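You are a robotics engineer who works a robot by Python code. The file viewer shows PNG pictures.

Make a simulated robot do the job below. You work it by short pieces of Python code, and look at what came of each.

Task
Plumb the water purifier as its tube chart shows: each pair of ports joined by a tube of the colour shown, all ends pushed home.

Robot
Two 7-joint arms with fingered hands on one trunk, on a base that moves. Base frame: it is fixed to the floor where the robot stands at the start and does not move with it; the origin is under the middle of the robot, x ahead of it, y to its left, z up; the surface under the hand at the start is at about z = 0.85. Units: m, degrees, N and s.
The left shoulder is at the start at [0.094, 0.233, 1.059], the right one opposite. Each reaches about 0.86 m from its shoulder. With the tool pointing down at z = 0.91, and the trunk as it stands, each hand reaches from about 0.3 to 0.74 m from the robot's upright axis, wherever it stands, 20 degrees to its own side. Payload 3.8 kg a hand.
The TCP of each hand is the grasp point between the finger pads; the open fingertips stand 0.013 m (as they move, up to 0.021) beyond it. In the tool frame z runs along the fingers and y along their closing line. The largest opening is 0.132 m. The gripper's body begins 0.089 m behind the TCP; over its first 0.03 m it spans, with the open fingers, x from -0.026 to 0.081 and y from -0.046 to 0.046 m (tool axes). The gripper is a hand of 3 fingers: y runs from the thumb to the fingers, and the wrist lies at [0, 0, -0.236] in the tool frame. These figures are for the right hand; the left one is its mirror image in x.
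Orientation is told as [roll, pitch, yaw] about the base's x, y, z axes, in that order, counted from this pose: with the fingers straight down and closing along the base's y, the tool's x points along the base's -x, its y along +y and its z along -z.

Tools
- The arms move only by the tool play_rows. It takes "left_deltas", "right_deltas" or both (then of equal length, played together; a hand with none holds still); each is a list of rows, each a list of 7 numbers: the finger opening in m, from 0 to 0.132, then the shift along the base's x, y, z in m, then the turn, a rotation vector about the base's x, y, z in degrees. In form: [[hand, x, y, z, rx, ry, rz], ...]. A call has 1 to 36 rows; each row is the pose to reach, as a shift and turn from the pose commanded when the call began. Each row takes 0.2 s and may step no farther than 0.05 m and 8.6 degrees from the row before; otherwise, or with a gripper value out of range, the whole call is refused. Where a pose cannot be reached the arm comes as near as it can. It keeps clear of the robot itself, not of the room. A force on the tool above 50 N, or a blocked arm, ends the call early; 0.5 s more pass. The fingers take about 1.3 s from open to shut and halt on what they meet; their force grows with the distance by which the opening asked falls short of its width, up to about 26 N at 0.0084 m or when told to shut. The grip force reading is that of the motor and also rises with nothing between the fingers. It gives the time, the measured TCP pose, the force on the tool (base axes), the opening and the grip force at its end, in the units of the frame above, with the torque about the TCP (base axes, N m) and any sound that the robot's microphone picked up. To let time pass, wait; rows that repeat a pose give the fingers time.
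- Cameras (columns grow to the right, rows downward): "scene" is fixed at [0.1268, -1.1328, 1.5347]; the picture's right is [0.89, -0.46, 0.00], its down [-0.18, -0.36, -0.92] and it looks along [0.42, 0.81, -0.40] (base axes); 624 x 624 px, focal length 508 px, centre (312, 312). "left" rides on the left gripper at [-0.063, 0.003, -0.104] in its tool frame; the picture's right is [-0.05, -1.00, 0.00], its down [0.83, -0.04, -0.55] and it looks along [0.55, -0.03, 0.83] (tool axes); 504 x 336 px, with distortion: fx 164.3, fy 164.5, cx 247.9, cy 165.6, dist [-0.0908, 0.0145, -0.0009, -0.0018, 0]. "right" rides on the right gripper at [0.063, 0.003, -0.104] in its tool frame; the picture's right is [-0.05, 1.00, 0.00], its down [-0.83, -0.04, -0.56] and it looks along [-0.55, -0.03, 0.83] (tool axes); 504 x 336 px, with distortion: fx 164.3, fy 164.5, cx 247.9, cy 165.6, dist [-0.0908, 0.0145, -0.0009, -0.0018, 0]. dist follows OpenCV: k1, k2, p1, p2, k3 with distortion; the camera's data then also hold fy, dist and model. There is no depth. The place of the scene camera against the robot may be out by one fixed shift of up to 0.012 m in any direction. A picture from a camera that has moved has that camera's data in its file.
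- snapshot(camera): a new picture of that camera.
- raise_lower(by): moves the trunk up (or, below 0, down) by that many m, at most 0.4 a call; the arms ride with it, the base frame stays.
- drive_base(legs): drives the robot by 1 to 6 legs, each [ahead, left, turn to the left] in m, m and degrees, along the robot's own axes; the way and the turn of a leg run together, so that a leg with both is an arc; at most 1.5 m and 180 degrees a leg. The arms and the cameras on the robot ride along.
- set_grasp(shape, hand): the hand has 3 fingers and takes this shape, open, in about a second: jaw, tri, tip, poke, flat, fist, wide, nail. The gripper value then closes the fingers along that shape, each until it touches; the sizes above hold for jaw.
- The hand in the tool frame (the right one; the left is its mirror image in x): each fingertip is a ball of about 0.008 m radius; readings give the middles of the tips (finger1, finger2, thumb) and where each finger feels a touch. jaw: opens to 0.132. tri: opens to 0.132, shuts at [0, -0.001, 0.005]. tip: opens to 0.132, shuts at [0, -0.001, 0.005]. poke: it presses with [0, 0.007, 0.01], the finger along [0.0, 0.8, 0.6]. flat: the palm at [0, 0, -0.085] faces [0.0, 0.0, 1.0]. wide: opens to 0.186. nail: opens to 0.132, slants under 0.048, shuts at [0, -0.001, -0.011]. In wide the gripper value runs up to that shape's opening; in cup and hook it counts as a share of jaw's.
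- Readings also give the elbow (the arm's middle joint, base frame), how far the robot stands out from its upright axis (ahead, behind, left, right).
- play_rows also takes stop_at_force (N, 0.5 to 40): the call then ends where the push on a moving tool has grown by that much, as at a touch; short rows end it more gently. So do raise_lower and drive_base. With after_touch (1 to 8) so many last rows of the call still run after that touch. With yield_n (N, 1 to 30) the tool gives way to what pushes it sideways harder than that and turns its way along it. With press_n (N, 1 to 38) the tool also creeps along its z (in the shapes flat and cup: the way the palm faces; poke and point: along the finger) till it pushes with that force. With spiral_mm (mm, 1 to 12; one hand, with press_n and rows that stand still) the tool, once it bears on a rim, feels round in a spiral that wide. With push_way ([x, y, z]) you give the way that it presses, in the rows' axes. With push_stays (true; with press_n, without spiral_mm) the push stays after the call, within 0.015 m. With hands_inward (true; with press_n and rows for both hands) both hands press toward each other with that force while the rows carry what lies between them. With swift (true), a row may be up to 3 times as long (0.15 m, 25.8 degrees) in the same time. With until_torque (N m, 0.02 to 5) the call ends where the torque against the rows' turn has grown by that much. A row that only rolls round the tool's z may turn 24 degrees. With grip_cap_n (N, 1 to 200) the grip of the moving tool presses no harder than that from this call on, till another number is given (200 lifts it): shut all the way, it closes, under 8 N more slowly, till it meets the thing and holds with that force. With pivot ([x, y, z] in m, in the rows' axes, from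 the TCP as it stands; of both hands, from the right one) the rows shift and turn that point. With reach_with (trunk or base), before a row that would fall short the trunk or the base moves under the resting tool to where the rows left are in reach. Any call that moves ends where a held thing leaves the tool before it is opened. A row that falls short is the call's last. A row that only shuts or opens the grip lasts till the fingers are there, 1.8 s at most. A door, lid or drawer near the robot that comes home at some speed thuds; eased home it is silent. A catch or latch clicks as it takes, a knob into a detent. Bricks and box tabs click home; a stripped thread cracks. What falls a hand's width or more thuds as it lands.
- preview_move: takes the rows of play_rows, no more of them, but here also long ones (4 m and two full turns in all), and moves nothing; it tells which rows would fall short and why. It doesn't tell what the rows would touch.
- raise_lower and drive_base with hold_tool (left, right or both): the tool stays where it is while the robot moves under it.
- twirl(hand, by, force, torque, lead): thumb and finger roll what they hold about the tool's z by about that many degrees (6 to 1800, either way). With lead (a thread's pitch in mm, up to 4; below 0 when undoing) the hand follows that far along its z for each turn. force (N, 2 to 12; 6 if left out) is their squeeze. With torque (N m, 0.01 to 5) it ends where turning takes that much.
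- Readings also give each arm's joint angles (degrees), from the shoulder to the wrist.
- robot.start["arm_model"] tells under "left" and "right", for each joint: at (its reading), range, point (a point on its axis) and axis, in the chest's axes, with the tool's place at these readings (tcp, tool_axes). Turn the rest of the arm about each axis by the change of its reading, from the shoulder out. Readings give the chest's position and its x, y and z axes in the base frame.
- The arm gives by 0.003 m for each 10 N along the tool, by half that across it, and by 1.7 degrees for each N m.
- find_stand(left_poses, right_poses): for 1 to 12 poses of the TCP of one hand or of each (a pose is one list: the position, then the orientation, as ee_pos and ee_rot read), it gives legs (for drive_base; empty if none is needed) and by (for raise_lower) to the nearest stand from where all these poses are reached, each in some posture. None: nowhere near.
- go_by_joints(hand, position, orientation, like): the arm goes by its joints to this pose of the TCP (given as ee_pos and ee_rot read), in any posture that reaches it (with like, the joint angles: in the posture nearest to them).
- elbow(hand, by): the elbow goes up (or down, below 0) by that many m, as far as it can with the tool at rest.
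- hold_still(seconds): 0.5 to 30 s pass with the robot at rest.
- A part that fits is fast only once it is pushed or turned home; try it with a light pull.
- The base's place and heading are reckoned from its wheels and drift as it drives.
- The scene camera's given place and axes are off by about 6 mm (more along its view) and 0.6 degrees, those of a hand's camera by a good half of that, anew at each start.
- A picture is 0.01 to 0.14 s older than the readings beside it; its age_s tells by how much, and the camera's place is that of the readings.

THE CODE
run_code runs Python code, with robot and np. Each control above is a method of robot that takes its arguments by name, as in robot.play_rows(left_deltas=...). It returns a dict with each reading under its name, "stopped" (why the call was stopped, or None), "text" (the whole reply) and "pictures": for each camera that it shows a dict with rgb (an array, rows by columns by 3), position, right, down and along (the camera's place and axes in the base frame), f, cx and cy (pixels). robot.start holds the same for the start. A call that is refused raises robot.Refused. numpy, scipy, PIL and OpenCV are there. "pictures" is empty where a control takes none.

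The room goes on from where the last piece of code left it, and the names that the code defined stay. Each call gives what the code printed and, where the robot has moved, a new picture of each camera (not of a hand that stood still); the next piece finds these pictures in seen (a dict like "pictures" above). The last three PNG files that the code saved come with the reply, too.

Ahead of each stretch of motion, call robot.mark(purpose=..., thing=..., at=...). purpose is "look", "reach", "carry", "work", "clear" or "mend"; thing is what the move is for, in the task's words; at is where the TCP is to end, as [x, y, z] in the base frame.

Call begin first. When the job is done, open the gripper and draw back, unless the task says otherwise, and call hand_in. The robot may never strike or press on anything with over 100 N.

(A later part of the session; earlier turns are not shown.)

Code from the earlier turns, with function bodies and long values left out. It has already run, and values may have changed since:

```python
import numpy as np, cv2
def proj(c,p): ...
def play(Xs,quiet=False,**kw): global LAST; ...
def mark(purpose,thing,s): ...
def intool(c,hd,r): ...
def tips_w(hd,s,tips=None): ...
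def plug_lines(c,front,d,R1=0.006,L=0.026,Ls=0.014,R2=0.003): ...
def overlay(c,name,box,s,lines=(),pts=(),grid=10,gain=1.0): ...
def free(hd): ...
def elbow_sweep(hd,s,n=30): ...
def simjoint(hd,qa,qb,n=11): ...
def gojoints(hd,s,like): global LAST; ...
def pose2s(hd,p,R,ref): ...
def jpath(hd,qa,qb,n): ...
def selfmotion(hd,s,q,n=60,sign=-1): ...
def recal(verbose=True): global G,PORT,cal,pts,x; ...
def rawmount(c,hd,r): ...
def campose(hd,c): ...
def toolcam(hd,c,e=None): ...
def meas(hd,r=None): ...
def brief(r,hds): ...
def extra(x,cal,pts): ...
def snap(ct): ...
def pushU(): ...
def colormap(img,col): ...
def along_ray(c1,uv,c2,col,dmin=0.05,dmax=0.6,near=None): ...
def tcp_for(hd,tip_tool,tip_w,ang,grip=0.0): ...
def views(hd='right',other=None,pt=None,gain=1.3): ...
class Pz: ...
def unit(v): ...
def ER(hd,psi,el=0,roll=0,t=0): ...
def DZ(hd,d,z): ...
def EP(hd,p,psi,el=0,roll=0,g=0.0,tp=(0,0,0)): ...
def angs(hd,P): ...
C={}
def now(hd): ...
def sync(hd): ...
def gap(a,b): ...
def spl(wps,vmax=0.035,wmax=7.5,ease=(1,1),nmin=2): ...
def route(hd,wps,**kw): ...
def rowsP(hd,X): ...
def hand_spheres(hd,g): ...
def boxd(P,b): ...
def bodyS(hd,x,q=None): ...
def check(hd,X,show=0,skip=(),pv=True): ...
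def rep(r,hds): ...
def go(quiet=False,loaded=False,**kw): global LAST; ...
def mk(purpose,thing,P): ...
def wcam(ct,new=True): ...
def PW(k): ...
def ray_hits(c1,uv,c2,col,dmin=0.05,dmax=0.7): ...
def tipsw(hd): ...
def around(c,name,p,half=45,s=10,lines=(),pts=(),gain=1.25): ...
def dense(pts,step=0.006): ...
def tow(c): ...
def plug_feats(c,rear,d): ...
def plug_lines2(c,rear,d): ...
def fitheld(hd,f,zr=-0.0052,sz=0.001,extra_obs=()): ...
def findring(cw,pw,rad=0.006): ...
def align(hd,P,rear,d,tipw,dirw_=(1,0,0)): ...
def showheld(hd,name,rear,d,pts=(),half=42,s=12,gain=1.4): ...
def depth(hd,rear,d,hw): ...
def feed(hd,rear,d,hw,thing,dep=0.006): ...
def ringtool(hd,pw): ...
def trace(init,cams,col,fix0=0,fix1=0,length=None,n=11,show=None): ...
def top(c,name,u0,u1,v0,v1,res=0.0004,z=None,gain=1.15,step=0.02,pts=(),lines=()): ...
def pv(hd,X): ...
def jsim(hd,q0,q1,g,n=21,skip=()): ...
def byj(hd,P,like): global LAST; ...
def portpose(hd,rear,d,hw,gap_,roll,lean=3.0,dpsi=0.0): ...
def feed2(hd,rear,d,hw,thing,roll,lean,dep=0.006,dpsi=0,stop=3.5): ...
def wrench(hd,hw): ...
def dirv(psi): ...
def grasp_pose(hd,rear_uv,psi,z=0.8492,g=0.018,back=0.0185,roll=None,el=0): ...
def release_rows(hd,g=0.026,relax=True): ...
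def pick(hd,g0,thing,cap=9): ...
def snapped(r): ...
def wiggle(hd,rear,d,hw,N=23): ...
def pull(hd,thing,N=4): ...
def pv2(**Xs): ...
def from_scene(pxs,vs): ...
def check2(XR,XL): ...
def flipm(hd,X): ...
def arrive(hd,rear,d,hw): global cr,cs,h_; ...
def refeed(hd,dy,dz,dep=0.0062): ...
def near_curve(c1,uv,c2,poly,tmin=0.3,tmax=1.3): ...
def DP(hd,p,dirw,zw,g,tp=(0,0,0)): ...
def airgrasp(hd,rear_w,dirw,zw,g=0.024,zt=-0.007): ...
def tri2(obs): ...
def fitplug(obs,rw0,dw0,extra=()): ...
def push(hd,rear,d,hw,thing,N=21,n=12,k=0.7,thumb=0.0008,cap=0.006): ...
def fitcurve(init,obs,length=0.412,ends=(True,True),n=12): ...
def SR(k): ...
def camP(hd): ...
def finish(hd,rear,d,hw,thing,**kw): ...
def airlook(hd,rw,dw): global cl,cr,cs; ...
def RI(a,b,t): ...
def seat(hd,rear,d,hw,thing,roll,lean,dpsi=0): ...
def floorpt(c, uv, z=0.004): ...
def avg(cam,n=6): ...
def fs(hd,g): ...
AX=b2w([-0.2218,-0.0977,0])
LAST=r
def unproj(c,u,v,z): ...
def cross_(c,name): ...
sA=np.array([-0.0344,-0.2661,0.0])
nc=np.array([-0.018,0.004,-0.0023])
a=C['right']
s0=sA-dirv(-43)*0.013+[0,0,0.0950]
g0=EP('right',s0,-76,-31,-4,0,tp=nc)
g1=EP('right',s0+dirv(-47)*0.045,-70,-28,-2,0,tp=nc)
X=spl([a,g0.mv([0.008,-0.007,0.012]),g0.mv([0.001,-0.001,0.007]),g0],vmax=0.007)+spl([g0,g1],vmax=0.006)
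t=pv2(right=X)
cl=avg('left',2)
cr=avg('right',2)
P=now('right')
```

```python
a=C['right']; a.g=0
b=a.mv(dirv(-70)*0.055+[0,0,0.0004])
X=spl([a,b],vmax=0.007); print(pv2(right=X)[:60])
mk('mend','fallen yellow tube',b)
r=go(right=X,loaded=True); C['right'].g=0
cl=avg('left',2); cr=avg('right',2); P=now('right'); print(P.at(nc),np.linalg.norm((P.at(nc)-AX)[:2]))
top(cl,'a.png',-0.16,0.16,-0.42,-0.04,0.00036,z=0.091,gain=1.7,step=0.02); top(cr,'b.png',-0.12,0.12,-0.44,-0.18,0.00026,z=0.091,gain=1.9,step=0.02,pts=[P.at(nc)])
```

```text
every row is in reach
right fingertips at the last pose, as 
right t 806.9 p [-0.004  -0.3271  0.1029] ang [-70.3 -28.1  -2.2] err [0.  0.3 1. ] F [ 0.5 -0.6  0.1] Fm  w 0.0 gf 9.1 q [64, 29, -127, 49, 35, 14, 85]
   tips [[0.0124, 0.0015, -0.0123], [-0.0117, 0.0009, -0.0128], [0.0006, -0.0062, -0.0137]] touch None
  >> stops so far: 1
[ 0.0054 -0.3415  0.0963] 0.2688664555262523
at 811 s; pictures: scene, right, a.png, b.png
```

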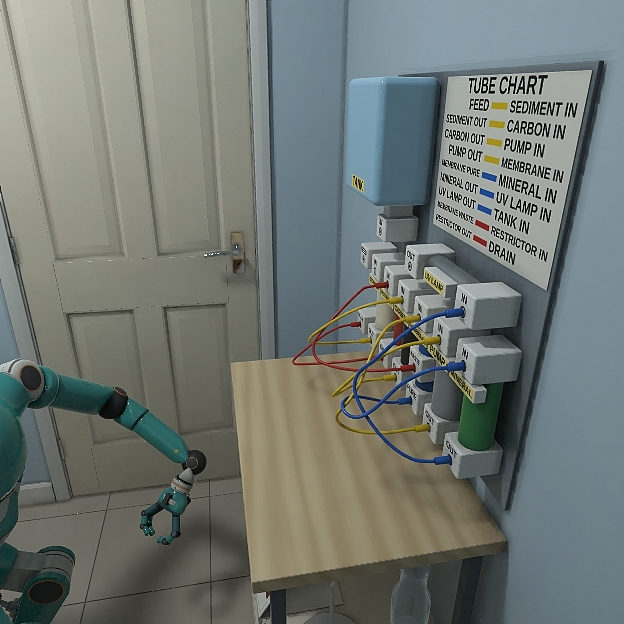

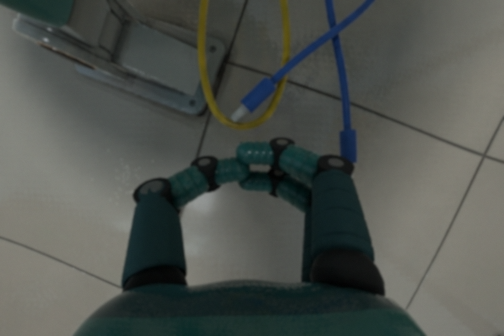

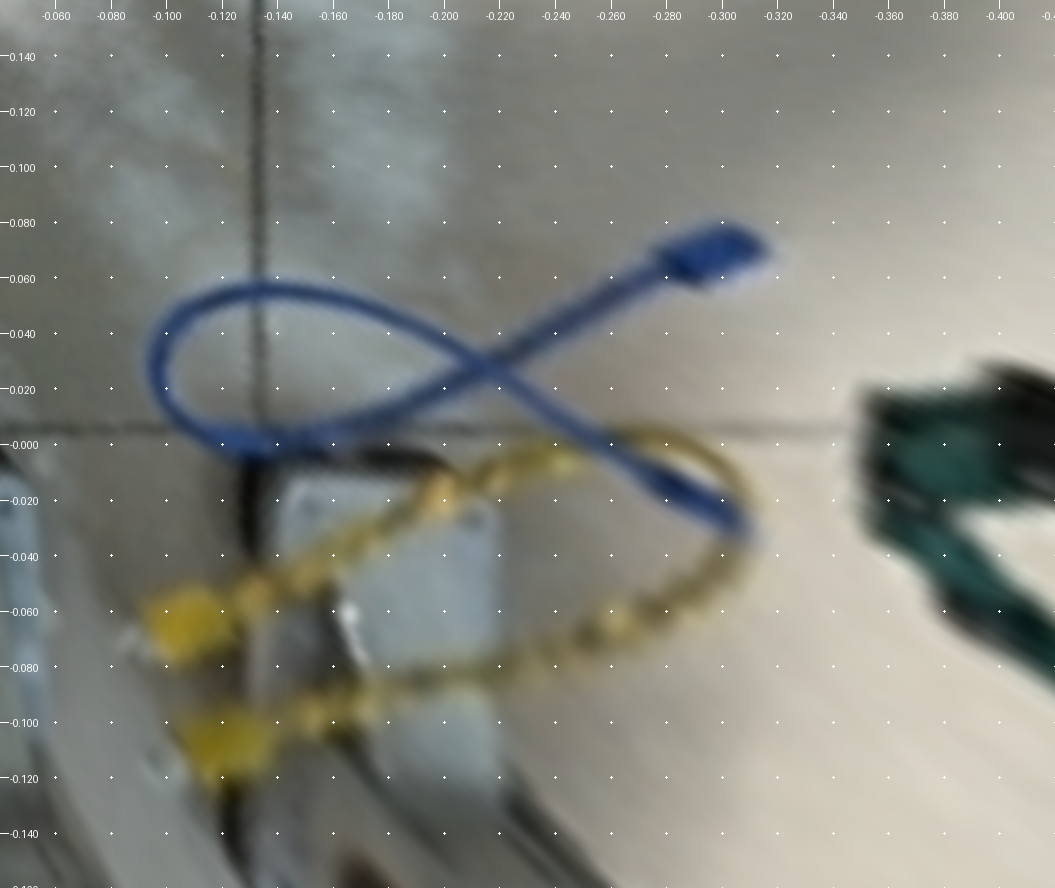

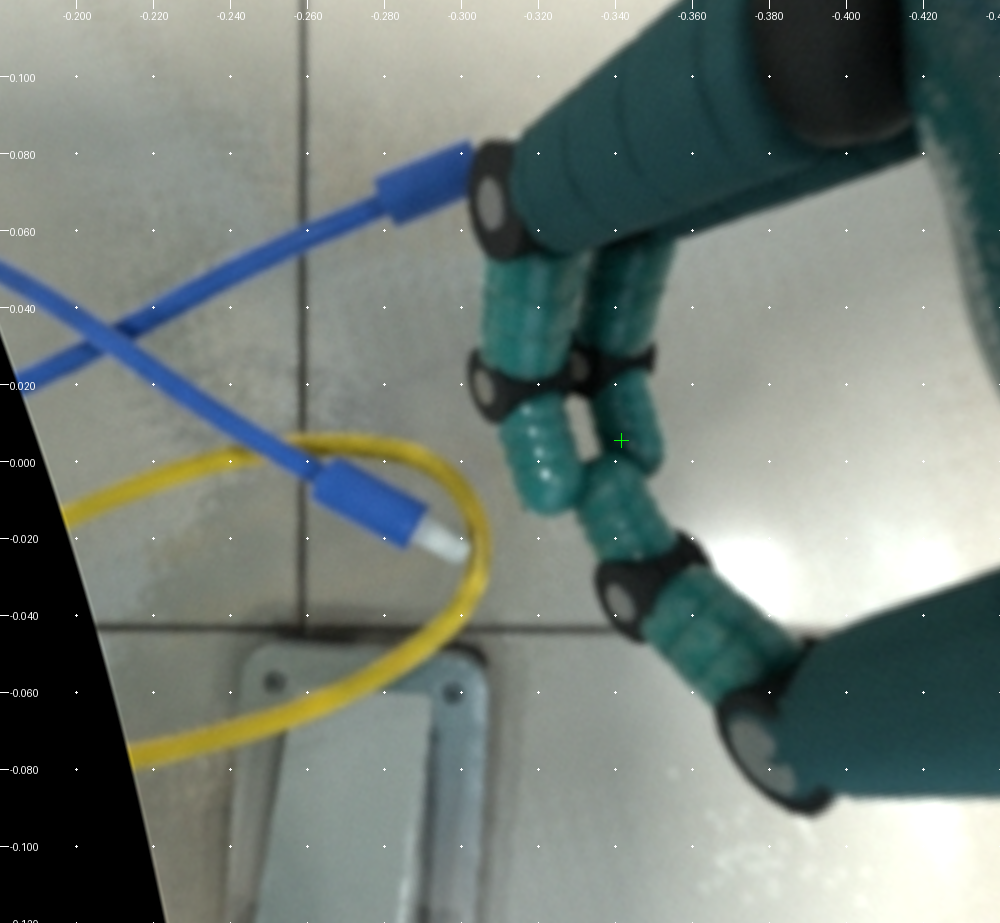

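```python
rwB=tri2([(cl,proj(cl,np.array([0.0645,-0.2815,0.091]))),(cr,proj(cr,np.array([0.0675,-0.2805,0.091])))])[0]; print(rwB)
rw=np.array([0.0668,-0.280,0.0925]); dw=unit(dirv(-65)+[0,0,-0.03])
around(cr,'b.png',rw+dw*0.012,(28,28),14,plug_lines2(cr,rw,dw),[],2.0); around(cl,'a.png',rw+dw*0.012,(20,14),22,plug_lines2(cl,rw,dw),[],2.0)
a=now('right'); C['right']=Pz(a.p,C['right'].R,0); a=C['right']
for s,psi,el,roll,zt in [(0.0127,-55,-5,-12,-0.007),(0.017,-55,-5,-10,-0.007),(0.017,-50,-5,-5,-0.007),(0.02,-55,-5,-8,-0.007),(0.017,-58,-5,-15,-0.008),(0.024,-55,-5,-8,-0.008)]:
    g=EP('right',rw+dw*s,psi,el,roll,0.022,tp=(0,0,zt))
    t=pv2(right=spl([a,g.mv([-0.01,-0.01,0.03]),g.mv([0.001,0,0.012]),g],vmax=0.012)+[g.mv(-g.R[:,1]*0.011)]); print(s,psi,el,roll,zt,g.p.round(3),np.linalg.norm((g.p-AX)[:2]).round(3),t[:130].replace('\n',' | '))
```

```text
[ 0.066  -0.2804  0.0923]
0.0127 -55 -5 -12 -0.007 [ 0.071 -0.292  0.085] 0.292 right hand would fall short: row 11, 12 (row 11: the arm would meet the robot's body; short by 0.005 m and 0.0 degrees; no clear p
0.017 -55 -5 -10 -0.007 [ 0.073 -0.296  0.085] 0.296 right hand would fall short: row 11, 12 (row 11: the arm would meet the robot's body; short by 0.004 m and 0.0 degrees; no clear p
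0.017 -50 -5 -5 -0.007 [ 0.073 -0.295  0.085] 0.296 right hand would fall short: row 11, 12 (row 11: the arm would meet the robot's body; short by 0.004 m and 0.0 degrees; no clear p
0.02 -55 -5 -8 -0.007 [ 0.074 -0.298  0.085] 0.299 right hand would fall short: row 12 (row 12: the arm would meet the robot's body; short by 0.011 m and 0.0 degrees; no clear postu
0.017 -58 -5 -15 -0.008 [ 0.072 -0.296  0.084] 0.295 right hand would fall short: row 5, 6, 7, 8, 9, 10, 11, 12 (row 5: joint 3 at its end (1 is at the shoulder); short by 0.01 m and 
0.024 -55 -5 -8 -0.008 [ 0.076 -0.302  0.084] 0.302 right hand would fall short: row 12 (row 12: the arm would meet the robot's body; short by 0.007 m and 0.0 degrees; no clear postu
at 817 s; pictures: scene, b.png, a.png
```

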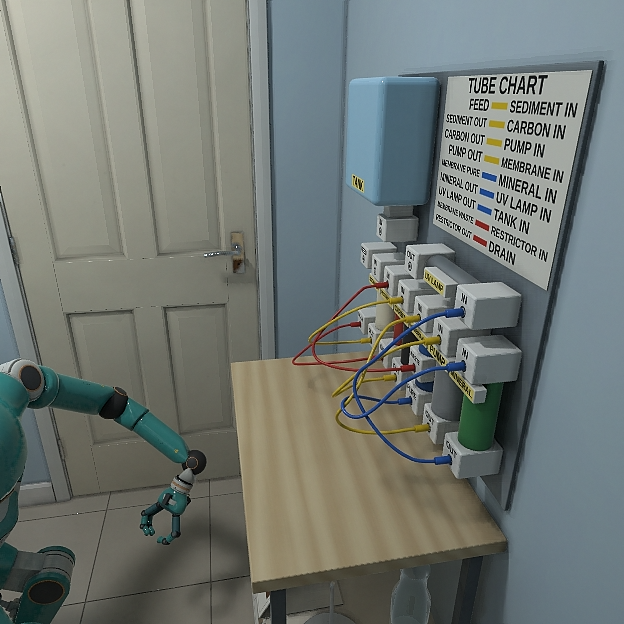

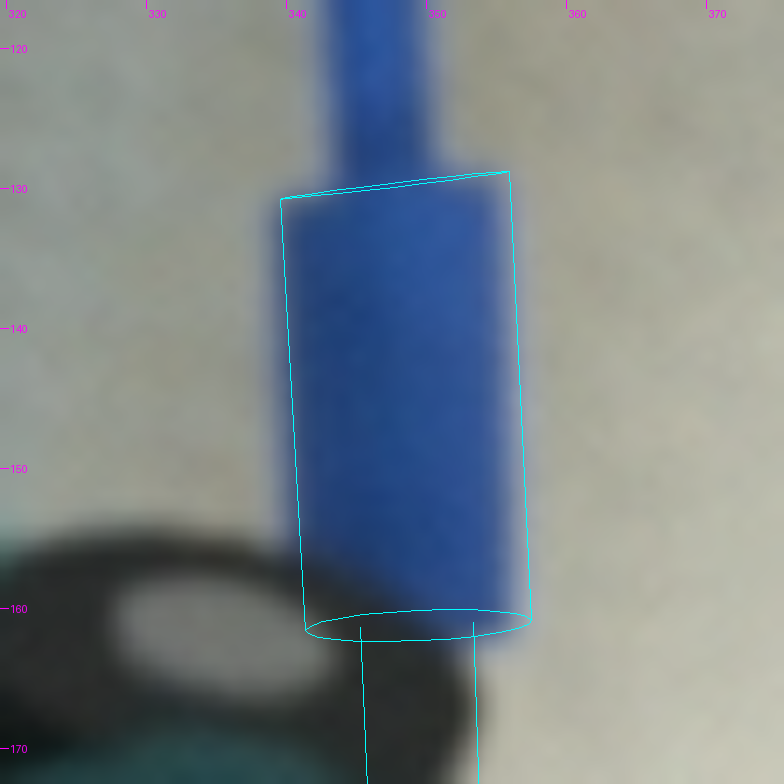

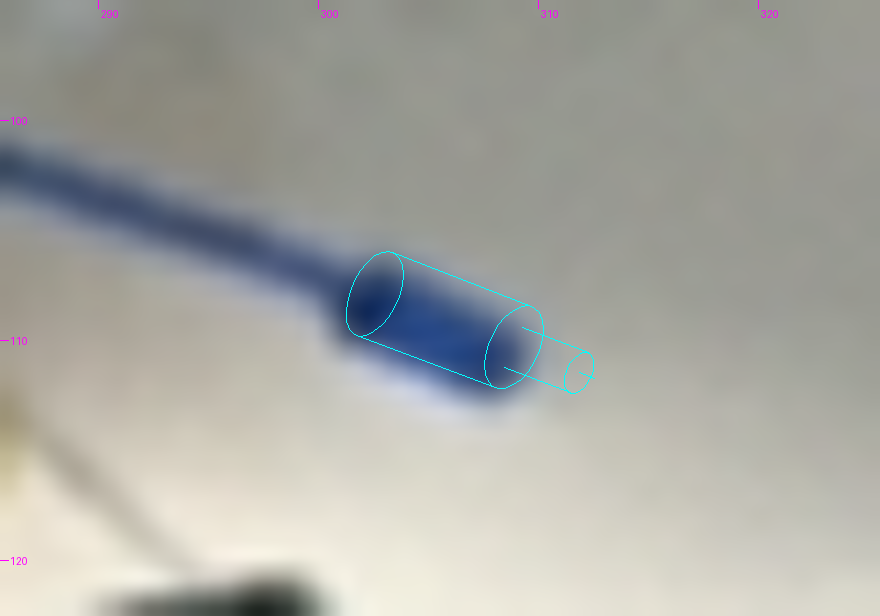

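```python
rw=np.array([0.0660,-0.2803,0.093])
g0=grasp_pose('right',rw[:2],-63,z=0.0922,el=0,roll=1,g=0.012,back=0.021)
X=spl([a,Pz(g0.p+[-0.012,-0.012,0.028],RI(a,g0,0.8),0.012),g0.mv([0,0,0.01]),g0],vmax=0.012,wmax=5)+[g0.mv([0,0,0],g=0.004)]
t=pv2(right=X); print(len(X),t[:150])
mk('mend','fallen blue tube',g0)
r=go(right=X,loaded=True)
cl=avg('left',2); cr=avg('right',2); overlay(cr,'b.png',(200,125,290,225),9,gain=2.2)
```

```text
13 every row is in reach
right fingertips at the last pose, as now bent (base frame): [[-0.018, -0.254, 0.103], [-0.014, -0.278, 0.104], [-0.023, -0.268,
right t 824.7 p [ 0.0548 -0.2619  0.092 ] ang [-63.1  -0.1   0.9] err [-1.6 -0.3 -0.2] F [ 0.2 -0.3  1.1] Fm  w 0.0045 gf 0.1 q [66, 16, -114, 50, 33, -31, 76]
   tips [[0.0127, 0.0095, -0.0117], [-0.0115, 0.0091, -0.0116], [-0.0002, -0.0095, -0.0131]] touch None
  >> stops so far: 1
at 828 s; pictures: scene, right, b.png
```

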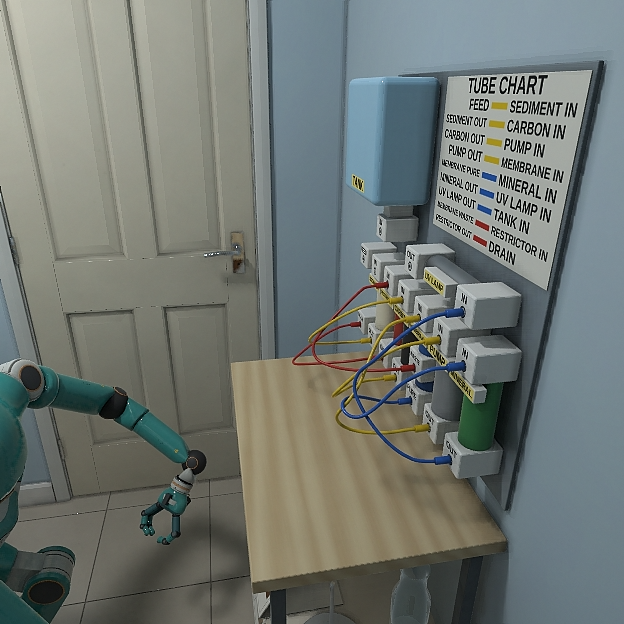

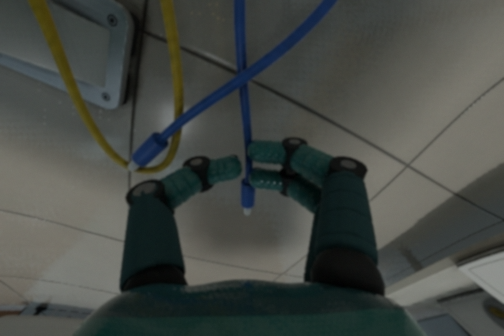

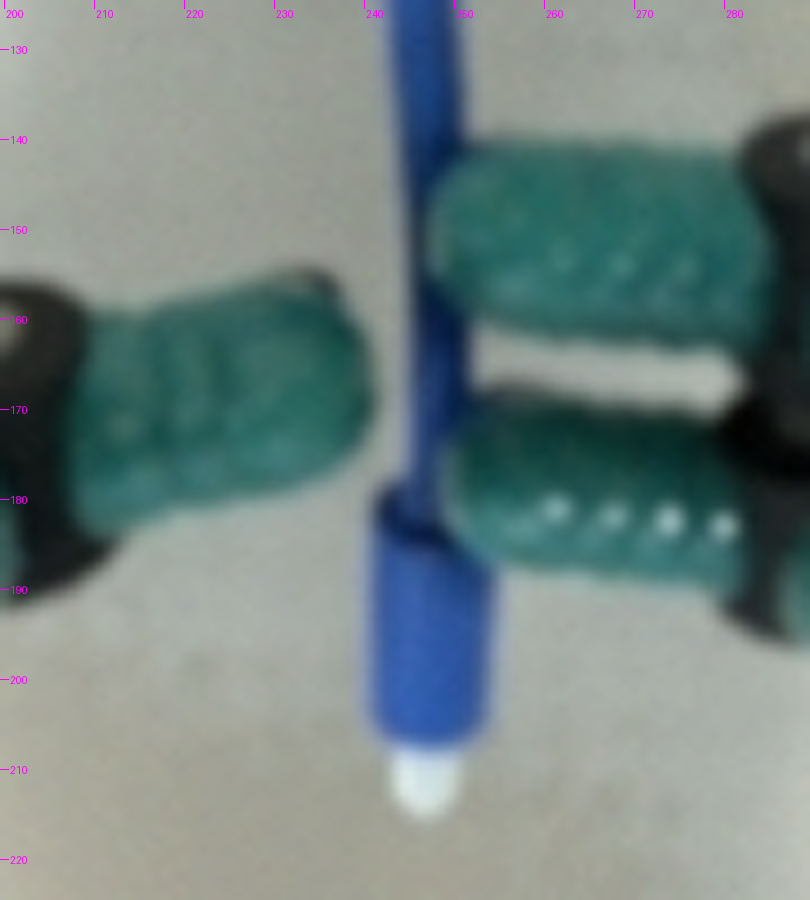

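```python
a=C['right']; a1=a.mv(a.R[:,1]*0.001,g=0.0012)
b=EP('right',a1.p+dirv(-58)*0.04+[0,0,-0.0005],-58,-2,0,0.0012)
X=[a1]+spl([a1,b],vmax=0.007); print(pv2(right=X)[:100])
mk('mend','fallen blue tube',b)
r=go(right=X,loaded=True)
cl=avg('left',2); cr=avg('right',2); overlay(cr,'b.png',(200,125,290,225),9,gain=2.2); P=now('right'); print(np.linalg.norm((P.p-AX)[:2]))
top(cl,'a.png',-0.16,0.16,-0.42,-0.04,0.00036,z=0.091,gain=1.7,step=0.02)
```

```text
every row is in reach
right fingertips at the last pose, as now bent (base frame): [[0.001, -0.291, 
right t 834.0 p [ 0.0781 -0.2939  0.0915] ang [-58.3  -1.9   0.2] err [-0.4  1.2 -0.2] F [0.3 0.8 0.4] Fm  w 0.0 gf 8.8 q [68, 20, -117, 50, 41, -25, 65]
   tips [[0.0121, 0.0031, -0.0113], [-0.0127, 0.0038, -0.0107], [0.0001, -0.0041, -0.0123]] touch None
  >> stops so far: 1
0.29979057982008994
at 839 s; pictures: scene, right, b.png, a.png
```

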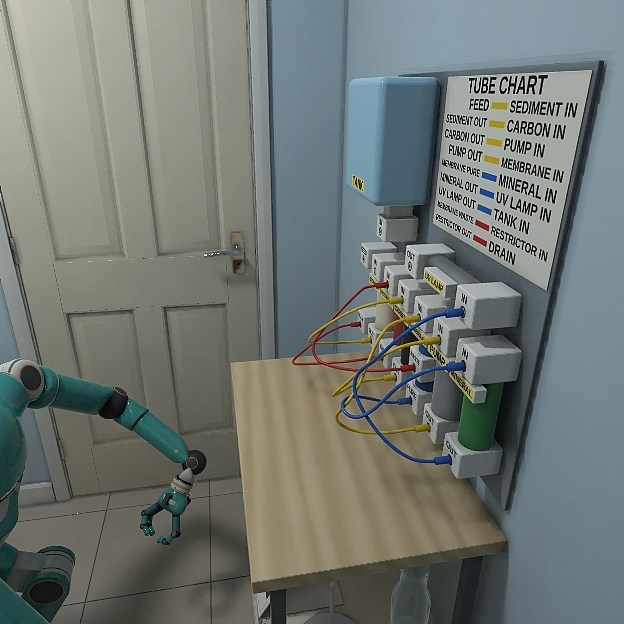

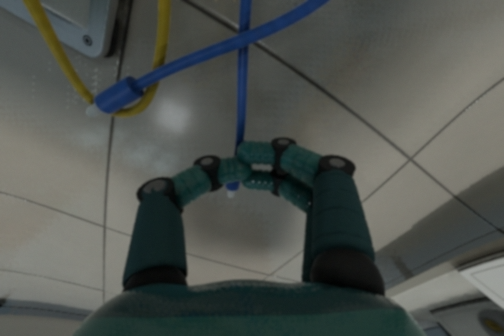

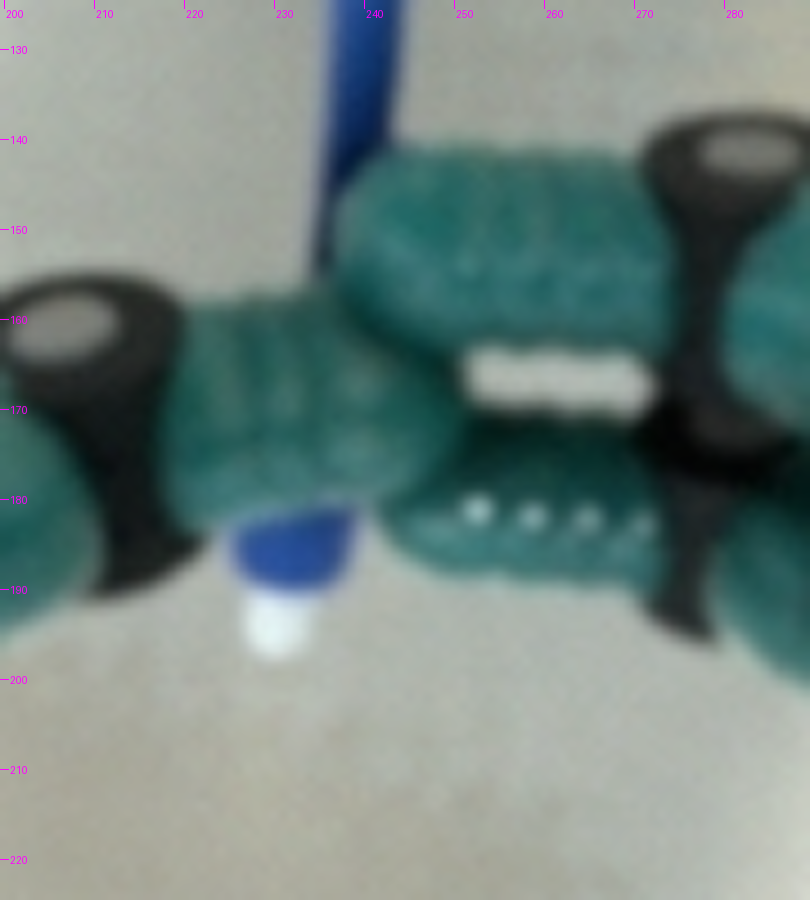

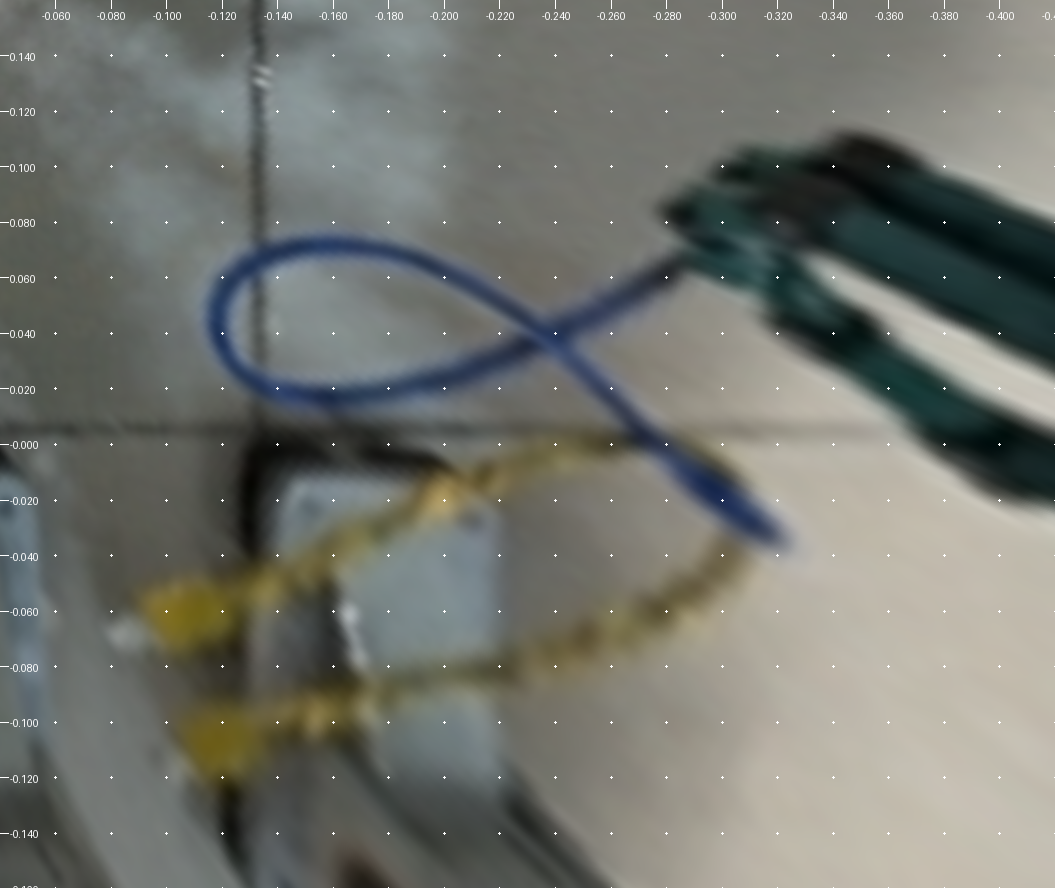

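```python
a=C['right']
b=a.mv(dirv(-58)*0.008+[0,0,0.002],g=0.028)
r=go(right=[a.mv([0,0,0.002],g=0.012),b,b],loaded=True)
cl=avg('left',2); cr=avg('right',2); overlay(cr,'b.png',(195,120,285,210),10,gain=2.2)
P=now('right'); around(cl,'c.png',P.p,(30,20),16,[],tipsw('right'),2.0)
```

```text
right t 843.4 p [ 0.0821 -0.3009  0.094 ] ang [-58.3  -2.    0.3] err [-0.7  1.   0.3] F [0.  0.2 1. ] Fm  w 0.0244 gf 0.1 q [68, 21, -117, 50, 41, -25, 65]
  >> stops so far: 1
at 849 s; pictures: scene, right, b.png, c.png
```

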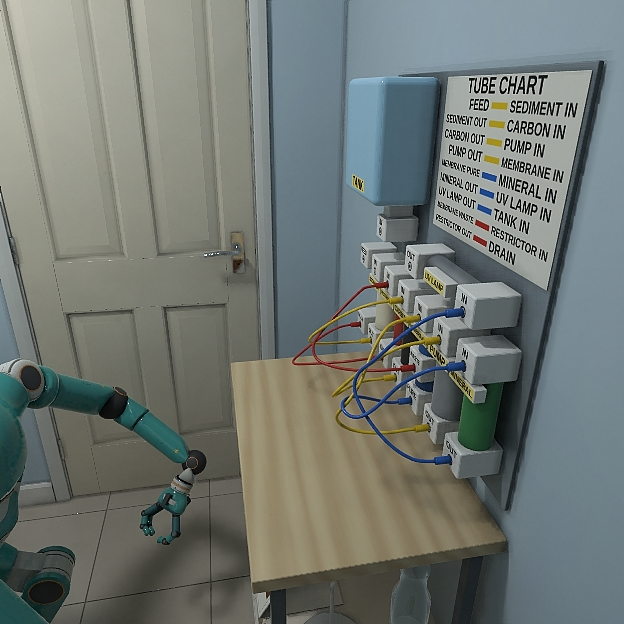

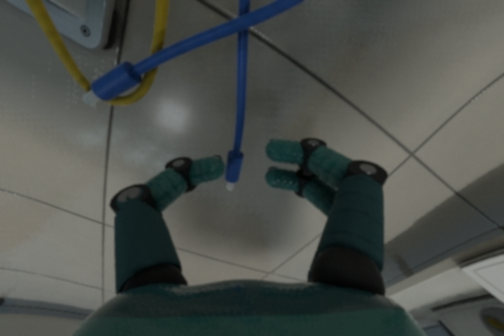

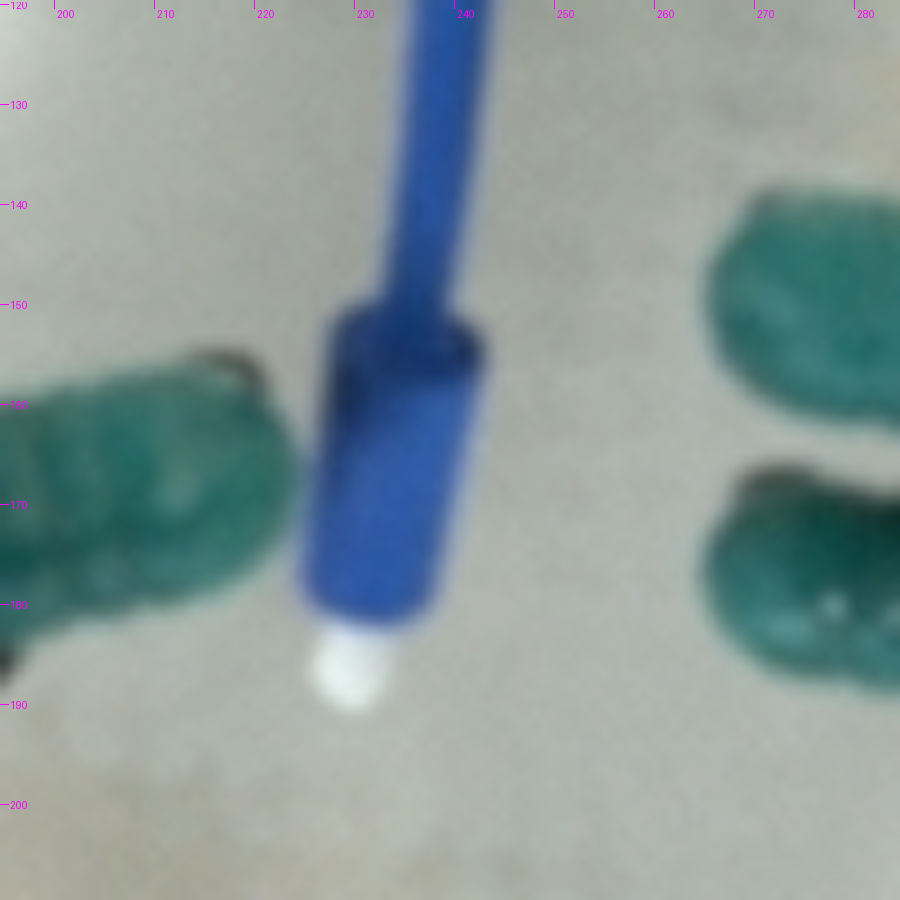

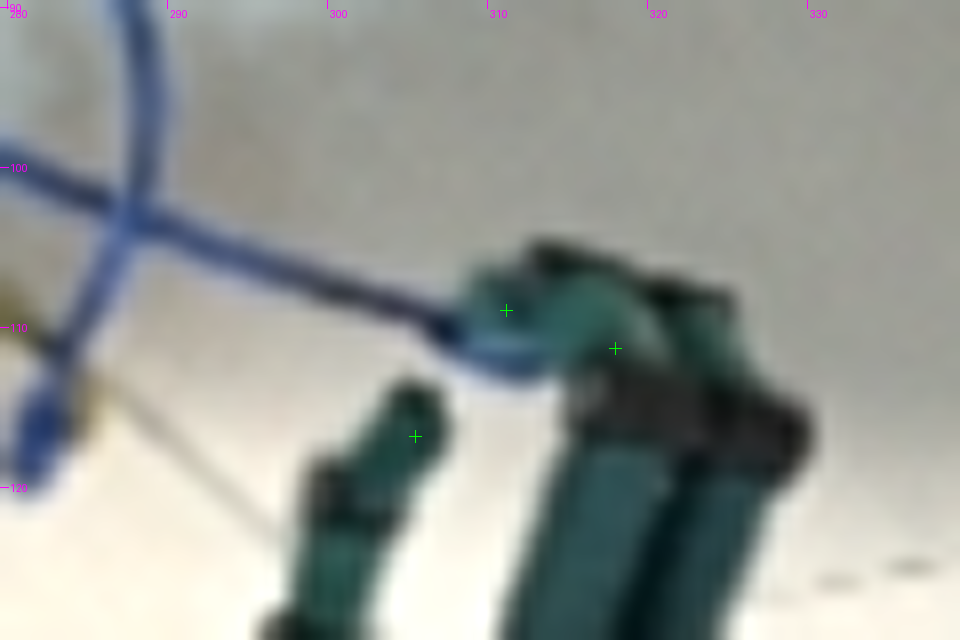

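```python
rw0=tri2([(cr,(235.3,154)),(cl,(307.3,109.3))])[0]; print(rw0,np.linalg.norm((rw0-AX)[:2]))
rw,dw=fitplug([(cr,[(234.6,158.3),(231,182.6),(229.3,190.5)],0.6)],rw0,unit(dirv(-70)+[0,0,-0.1]),extra=[(cl,0.0,(307.3,109.3),0.5)])
print((P.tool(rw)*1000).round(1),np.degrees(np.arctan2(dw[1],dw[0])),np.degrees(np.arcsin(dw[2])))
C['right']=Pz(P.p,C['right'].R,C['right'].g)
for s,psi,el,roll,zt in [(0.0127,-58,-5,-6,-0.008),(0.0127,-55,-5,-4,-0.008),(0.015,-58,-5,-8,-0.008),(0.0127,-62,-5,-10,-0.008)]:
    g=EP('right',rw+dw*s,psi,el,roll,0.024,tp=(0,0,zt))
    t=pv2(right=spl([C['right'],Pz([g.p[0],g.p[1],0.0935],g.R,0.024),g],vmax=0.005)); print(s,psi,el,roll,zt,g.p.round(3),np.linalg.norm((g.p-AX)[:2]).round(3),t[:130].replace('\n',' | '))
```

```text
[ 0.074  -0.3025  0.0882] 0.3005832159793908
plug rear [ 0.0748 -0.3029  0.0893] dir [ 0.32 -0.94 -0.13] sd [0.6 1.3 2.  1.1 1.4] res [-0.1 -0.3 -0.4 -0.3  0.3  0.1  1.5  1.   0.  -0.   0.1  0.   0.1]
[ 1.9 -7.2  4.7] -71.23414780950985 -7.207468439149553
0.0127 -58 -5 -6 -0.008 [ 0.078 -0.315  0.08 ] 0.31 every row is in reach | right fingertips at the last pose, as now bent (base frame): [[0.008, -0.307, 0.088], [0.015, -0.33, 0.086],
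0.0127 -55 -5 -4 -0.008 [ 0.078 -0.315  0.08 ] 0.31 every row is in reach | right fingertips at the last pose, as now bent (base frame): [[0.007, -0.306, 0.089], [0.015, -0.329, 0.087]
0.015 -58 -5 -8 -0.008 [ 0.078 -0.317  0.08 ] 0.312 every row is in reach | right fingertips at the last pose, as now bent (base frame): [[0.009, -0.309, 0.087], [0.015, -0.332, 0.085]
0.0127 -62 -5 -10 -0.008 [ 0.077 -0.315  0.08 ] 0.31 every row is in reach | right fingertips at the last pose, as now bent (base frame): [[0.01, -0.308, 0.087], [0.015, -0.332, 0.085],
at 854 s; pictures: scene
```

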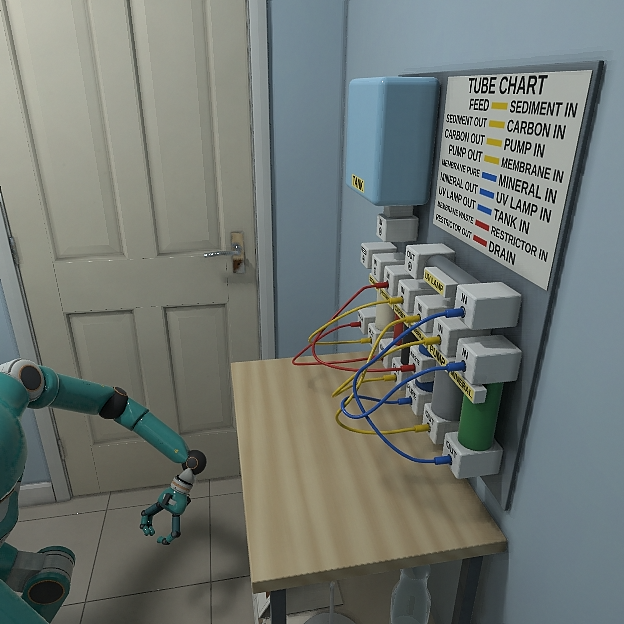

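```python
g=EP('right',rw+dw*0.0127,-63,-5,-7,0.024,tp=(0,0,-0.0075))
X=spl([C['right'],Pz([g.p[0],g.p[1],0.0935],g.R,0.024),g],vmax=0.005)+[g.mv([0,0,0],g=0.012),g.mv([0,0,0],g=0),g.mv([0,0,0],g=0)]
mk('mend','fallen blue tube',g)
r=go(right=X,grip_cap_n=9,loaded=True); C['right'].g=0
if LAST['right_gripper_width']>0.003:
    a=C['right']; b=a.mv(dirv(-55)*0.04+[0,0,0.002]); mk('mend','fallen blue tube',b)
    r=go(right=spl([a,b],vmax=0.008),loaded=True); C['right'].g=0
    a=C['right']; c_=a.mv(dirv(-63)*(-0.03),g=0.022)
    r=go(right=[a.mv([0,0,0],g=0.022)]+spl([a.mv([0,0,0],g=0.022),c_],vmax=0.008),loaded=True)
cl=avg('left',2); cr=avg('right',2); overlay(cr,'b.png',(195,130,285,230),9,gain=2.2)
P=now('right'); around(cl,'c.png',P.p,(34,20),15,[],tipsw('right'),2.0); top(cl,'a.png',-0.16,0.16,-0.42,-0.04,0.00036,z=0.091,gain=1.7,step=0.02)
```

```text
right t 857.7 p [ 0.0772 -0.3147  0.079 ] ang [-63.1  -4.8  -6.8] err [-0.6 -0.1 -1.2] F [-0.1  0.7  0.7] Fm [ 0.  0. -0.] w 0.0089 gf 8.9 q [67, 17, -115, 36, 80, -23, 30]
   tips [[0.0123, 0.0117, -0.0109], [-0.0121, 0.0103, -0.011], [0.0, -0.0137, -0.0125]] touch [[0.012, 0.0066, -0.0109], [-0.0092, 0.004, -0.0088], [-0.0026, -0.0075, -0.007]]
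  >> stops so far: 1
right t 860.9 p [ 0.1008 -0.3475  0.0797] ang [-63.1  -4.9  -6.9] err [ 0.1 -0.  -2.6] F [ 0.1  1.4 -1.1] Fm  w 0.0073 gf 9.2 q [66, 20, -110, 34, 86, -24, 17]
   tips [[0.0123, 0.0117, -0.0109], [-0.0121, 0.0103, -0.011], [0.0, -0.013, -0.0117]] touch [[0.0123, 0.0051, -0.0102], [-0.0091, 0.004, -0.0053], [-0.002, -0.0074, -0.0079]]
  >> stops so far: 1
right t 864.9 p [ 0.088  -0.3204  0.0821] ang [-63.1  -4.9  -6.8] err [ 0.8  0.3 -0.2] F [ 0.2 -0.8 -0.5] Fm  w 0.0215 gf 0.1 q [67, 18, -113, 36, 80, -24, 27]
  >> stops so far: 1
at 870 s; pictures: scene, right, b.png, c.png, a.png
```

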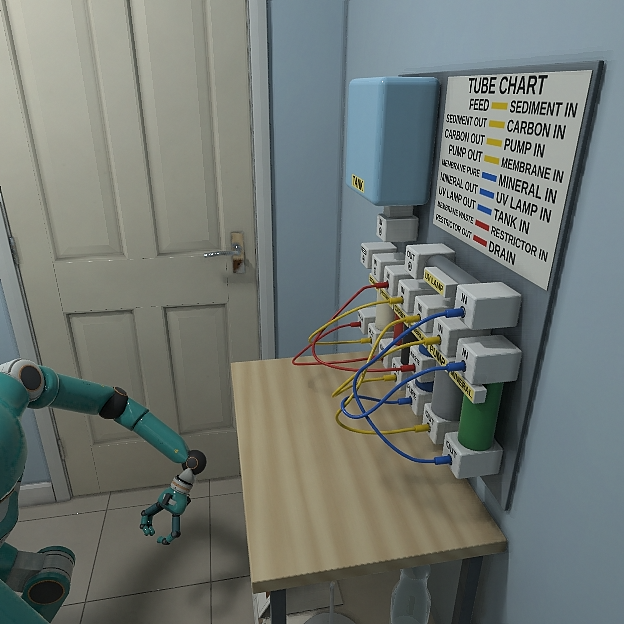

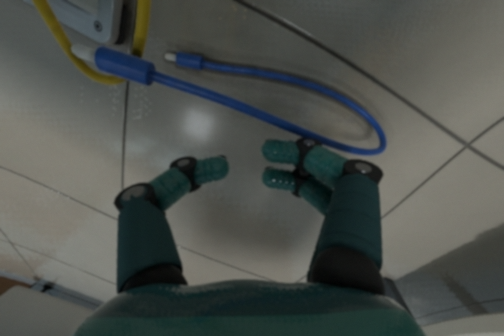

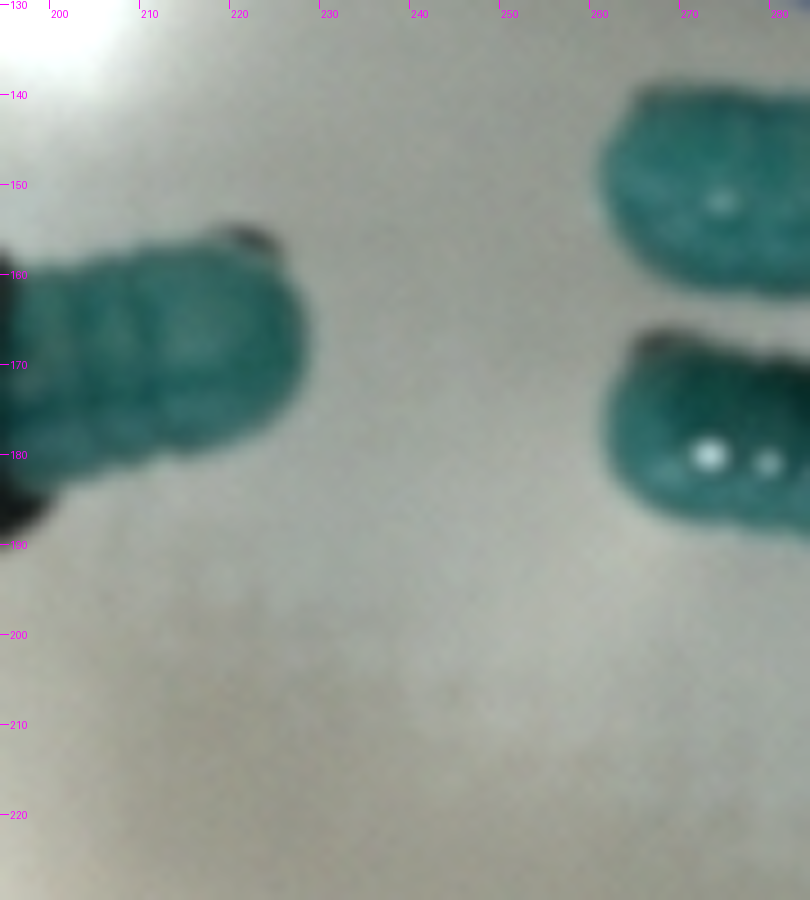

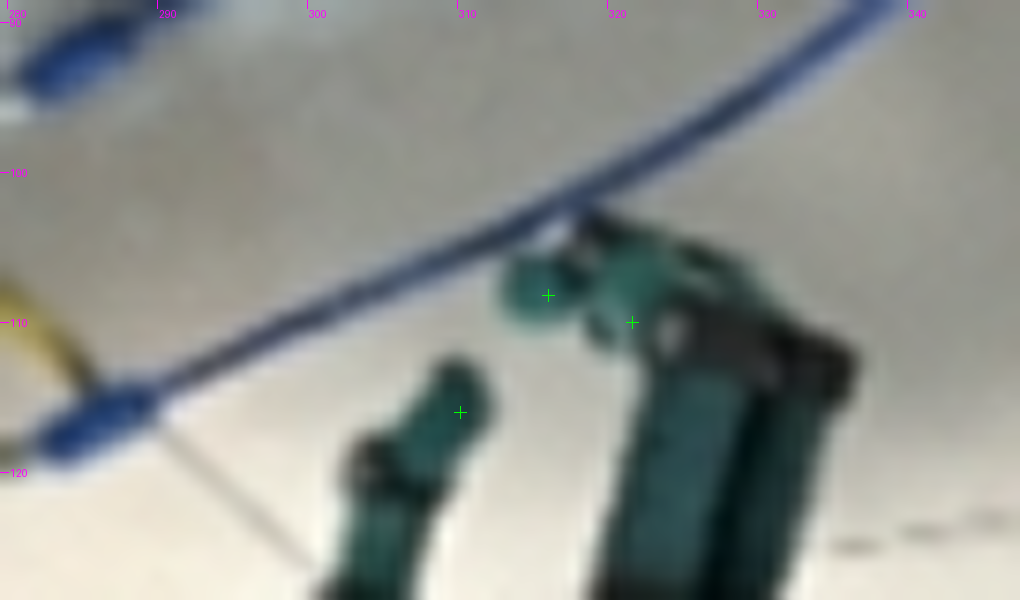

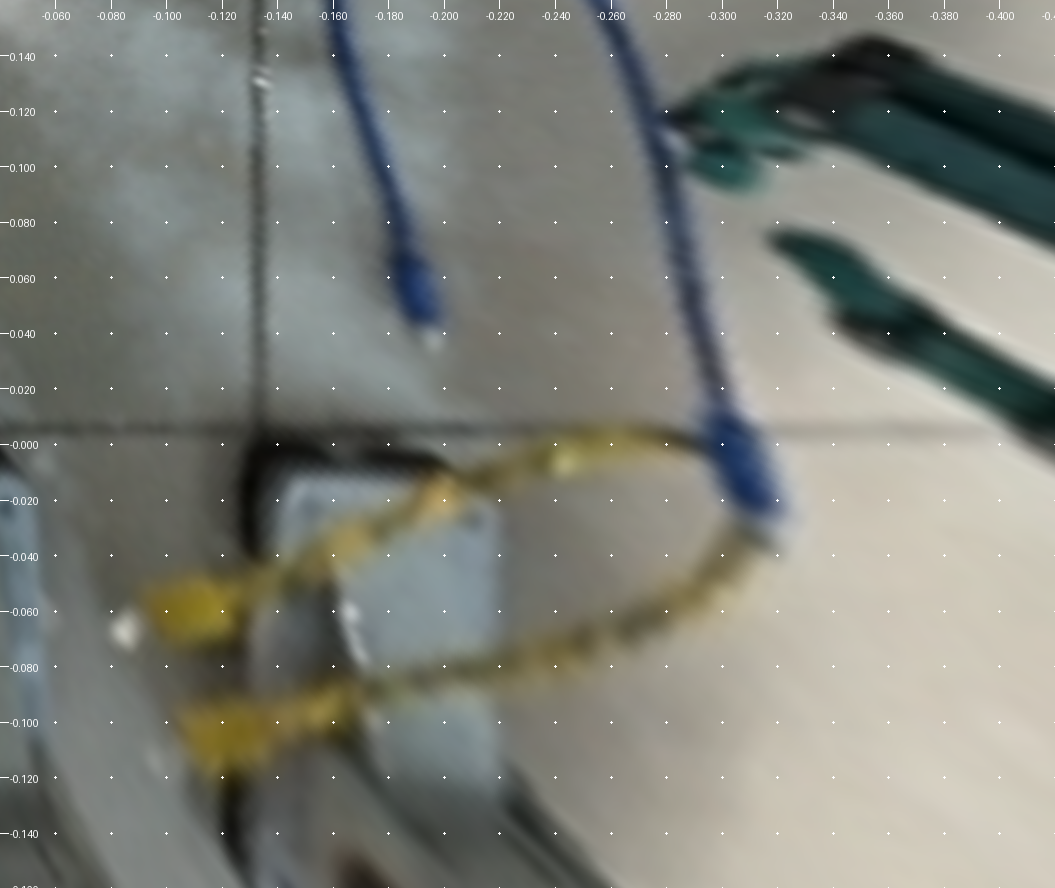

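```python
cl=avg('left',4); cr=avg('right',4)
overlay(cr,'b.png',(50,0,250,130),5.5,gain=2.0); overlay(cl,'c.png',(265,60,365,130),11,gain=1.8)
print([l for l in LAST['text'].split('\n') if 'allow' in l])
```

```text
["right joints allow a turn about the tool's z of: [150.0, -200.0]"]
at 877 s; pictures: b.png, c.png
```

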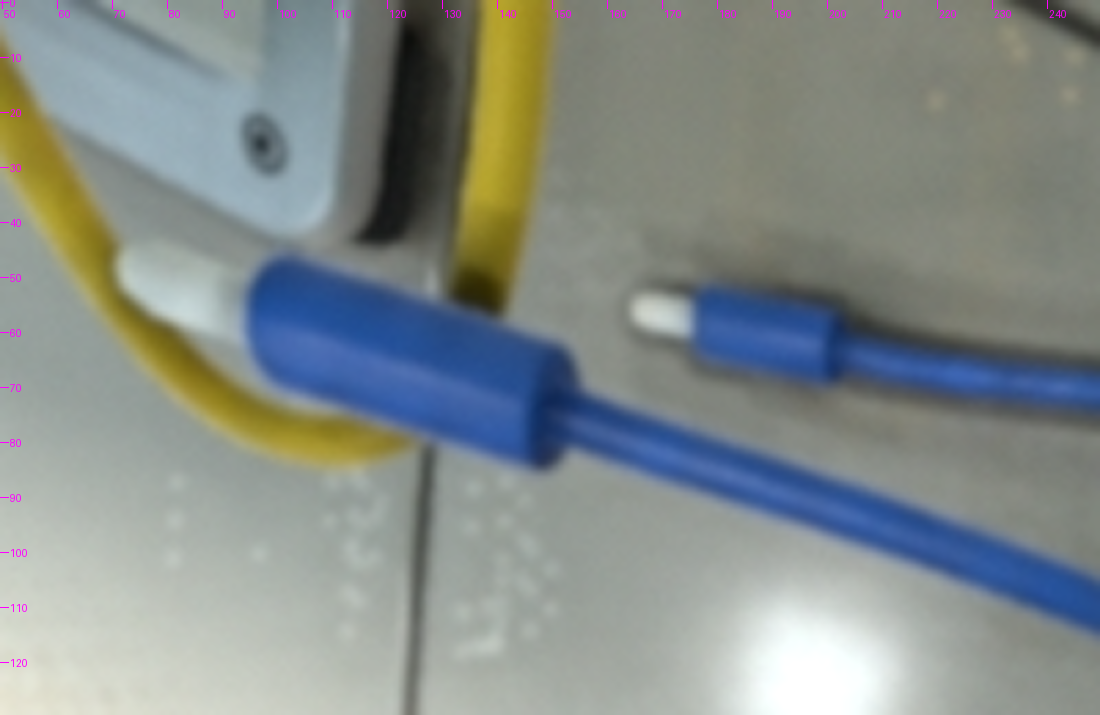

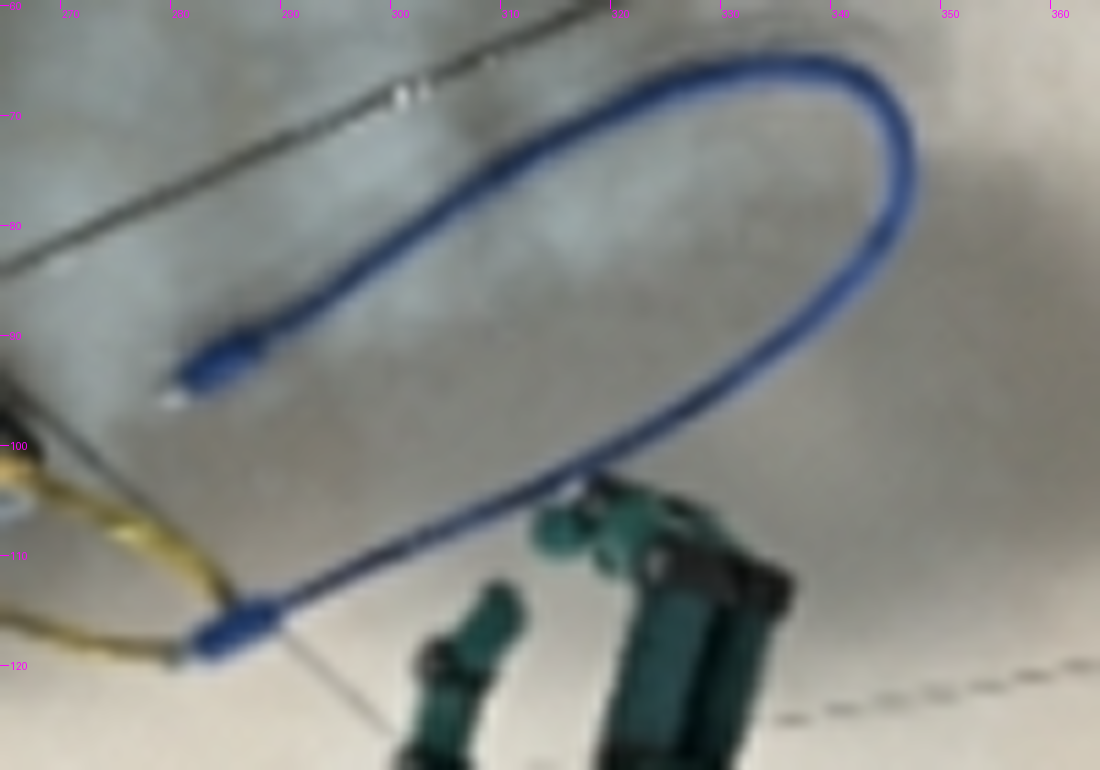

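```python
rw0=tri2([(cr,(149.5,73.5)),(cl,(289.2,115))]); print(rw0)
tp0=tri2([(cr,(70.5,47)),(cl,(280.3,119.3))]); print(tp0)
print('B',tri2([(cr,(201,62.5)),(cl,(288.3,90.5))]))
lp=np.array([(289.2,115),(300,110.2),(310,106),(320,101),(330,95),(338,89)])
for uv in [(170,82),(190,90),(210,97.5),(230,104.5),(250,112)]:
    print(uv,near_curve(cr,uv,cl,lp,0.05,0.25))
```

```text
(array([ 0.017 , -0.2887,  0.0987]), [[-2.1, -1.0], [0.3, -0.2]])
(array([-0.0198, -0.2906,  0.1063]), [[3.8, 0.8], [-0.2, 0.4]])
B (array([ 0.0108, -0.281 ,  0.007 ]), [[0.4, 0.3], [-0.1, 0.1]])
(170, 82) ([0.0295, -0.2889, 0.0965], np.float64(0.03))
(190, 90) ([0.041, -0.2887, 0.0947], np.float64(0.03))
(210, 97.5) ([0.0526, -0.2882, 0.093], np.float64(0.05))
(230, 104.5) ([0.0647, -0.2871, 0.0919], np.float64(0.03))
(250, 112) ([0.0772, -0.2861, 0.0907], np.float64(0.05))
at 877 s; pictures: none, as the robot has not moved
```

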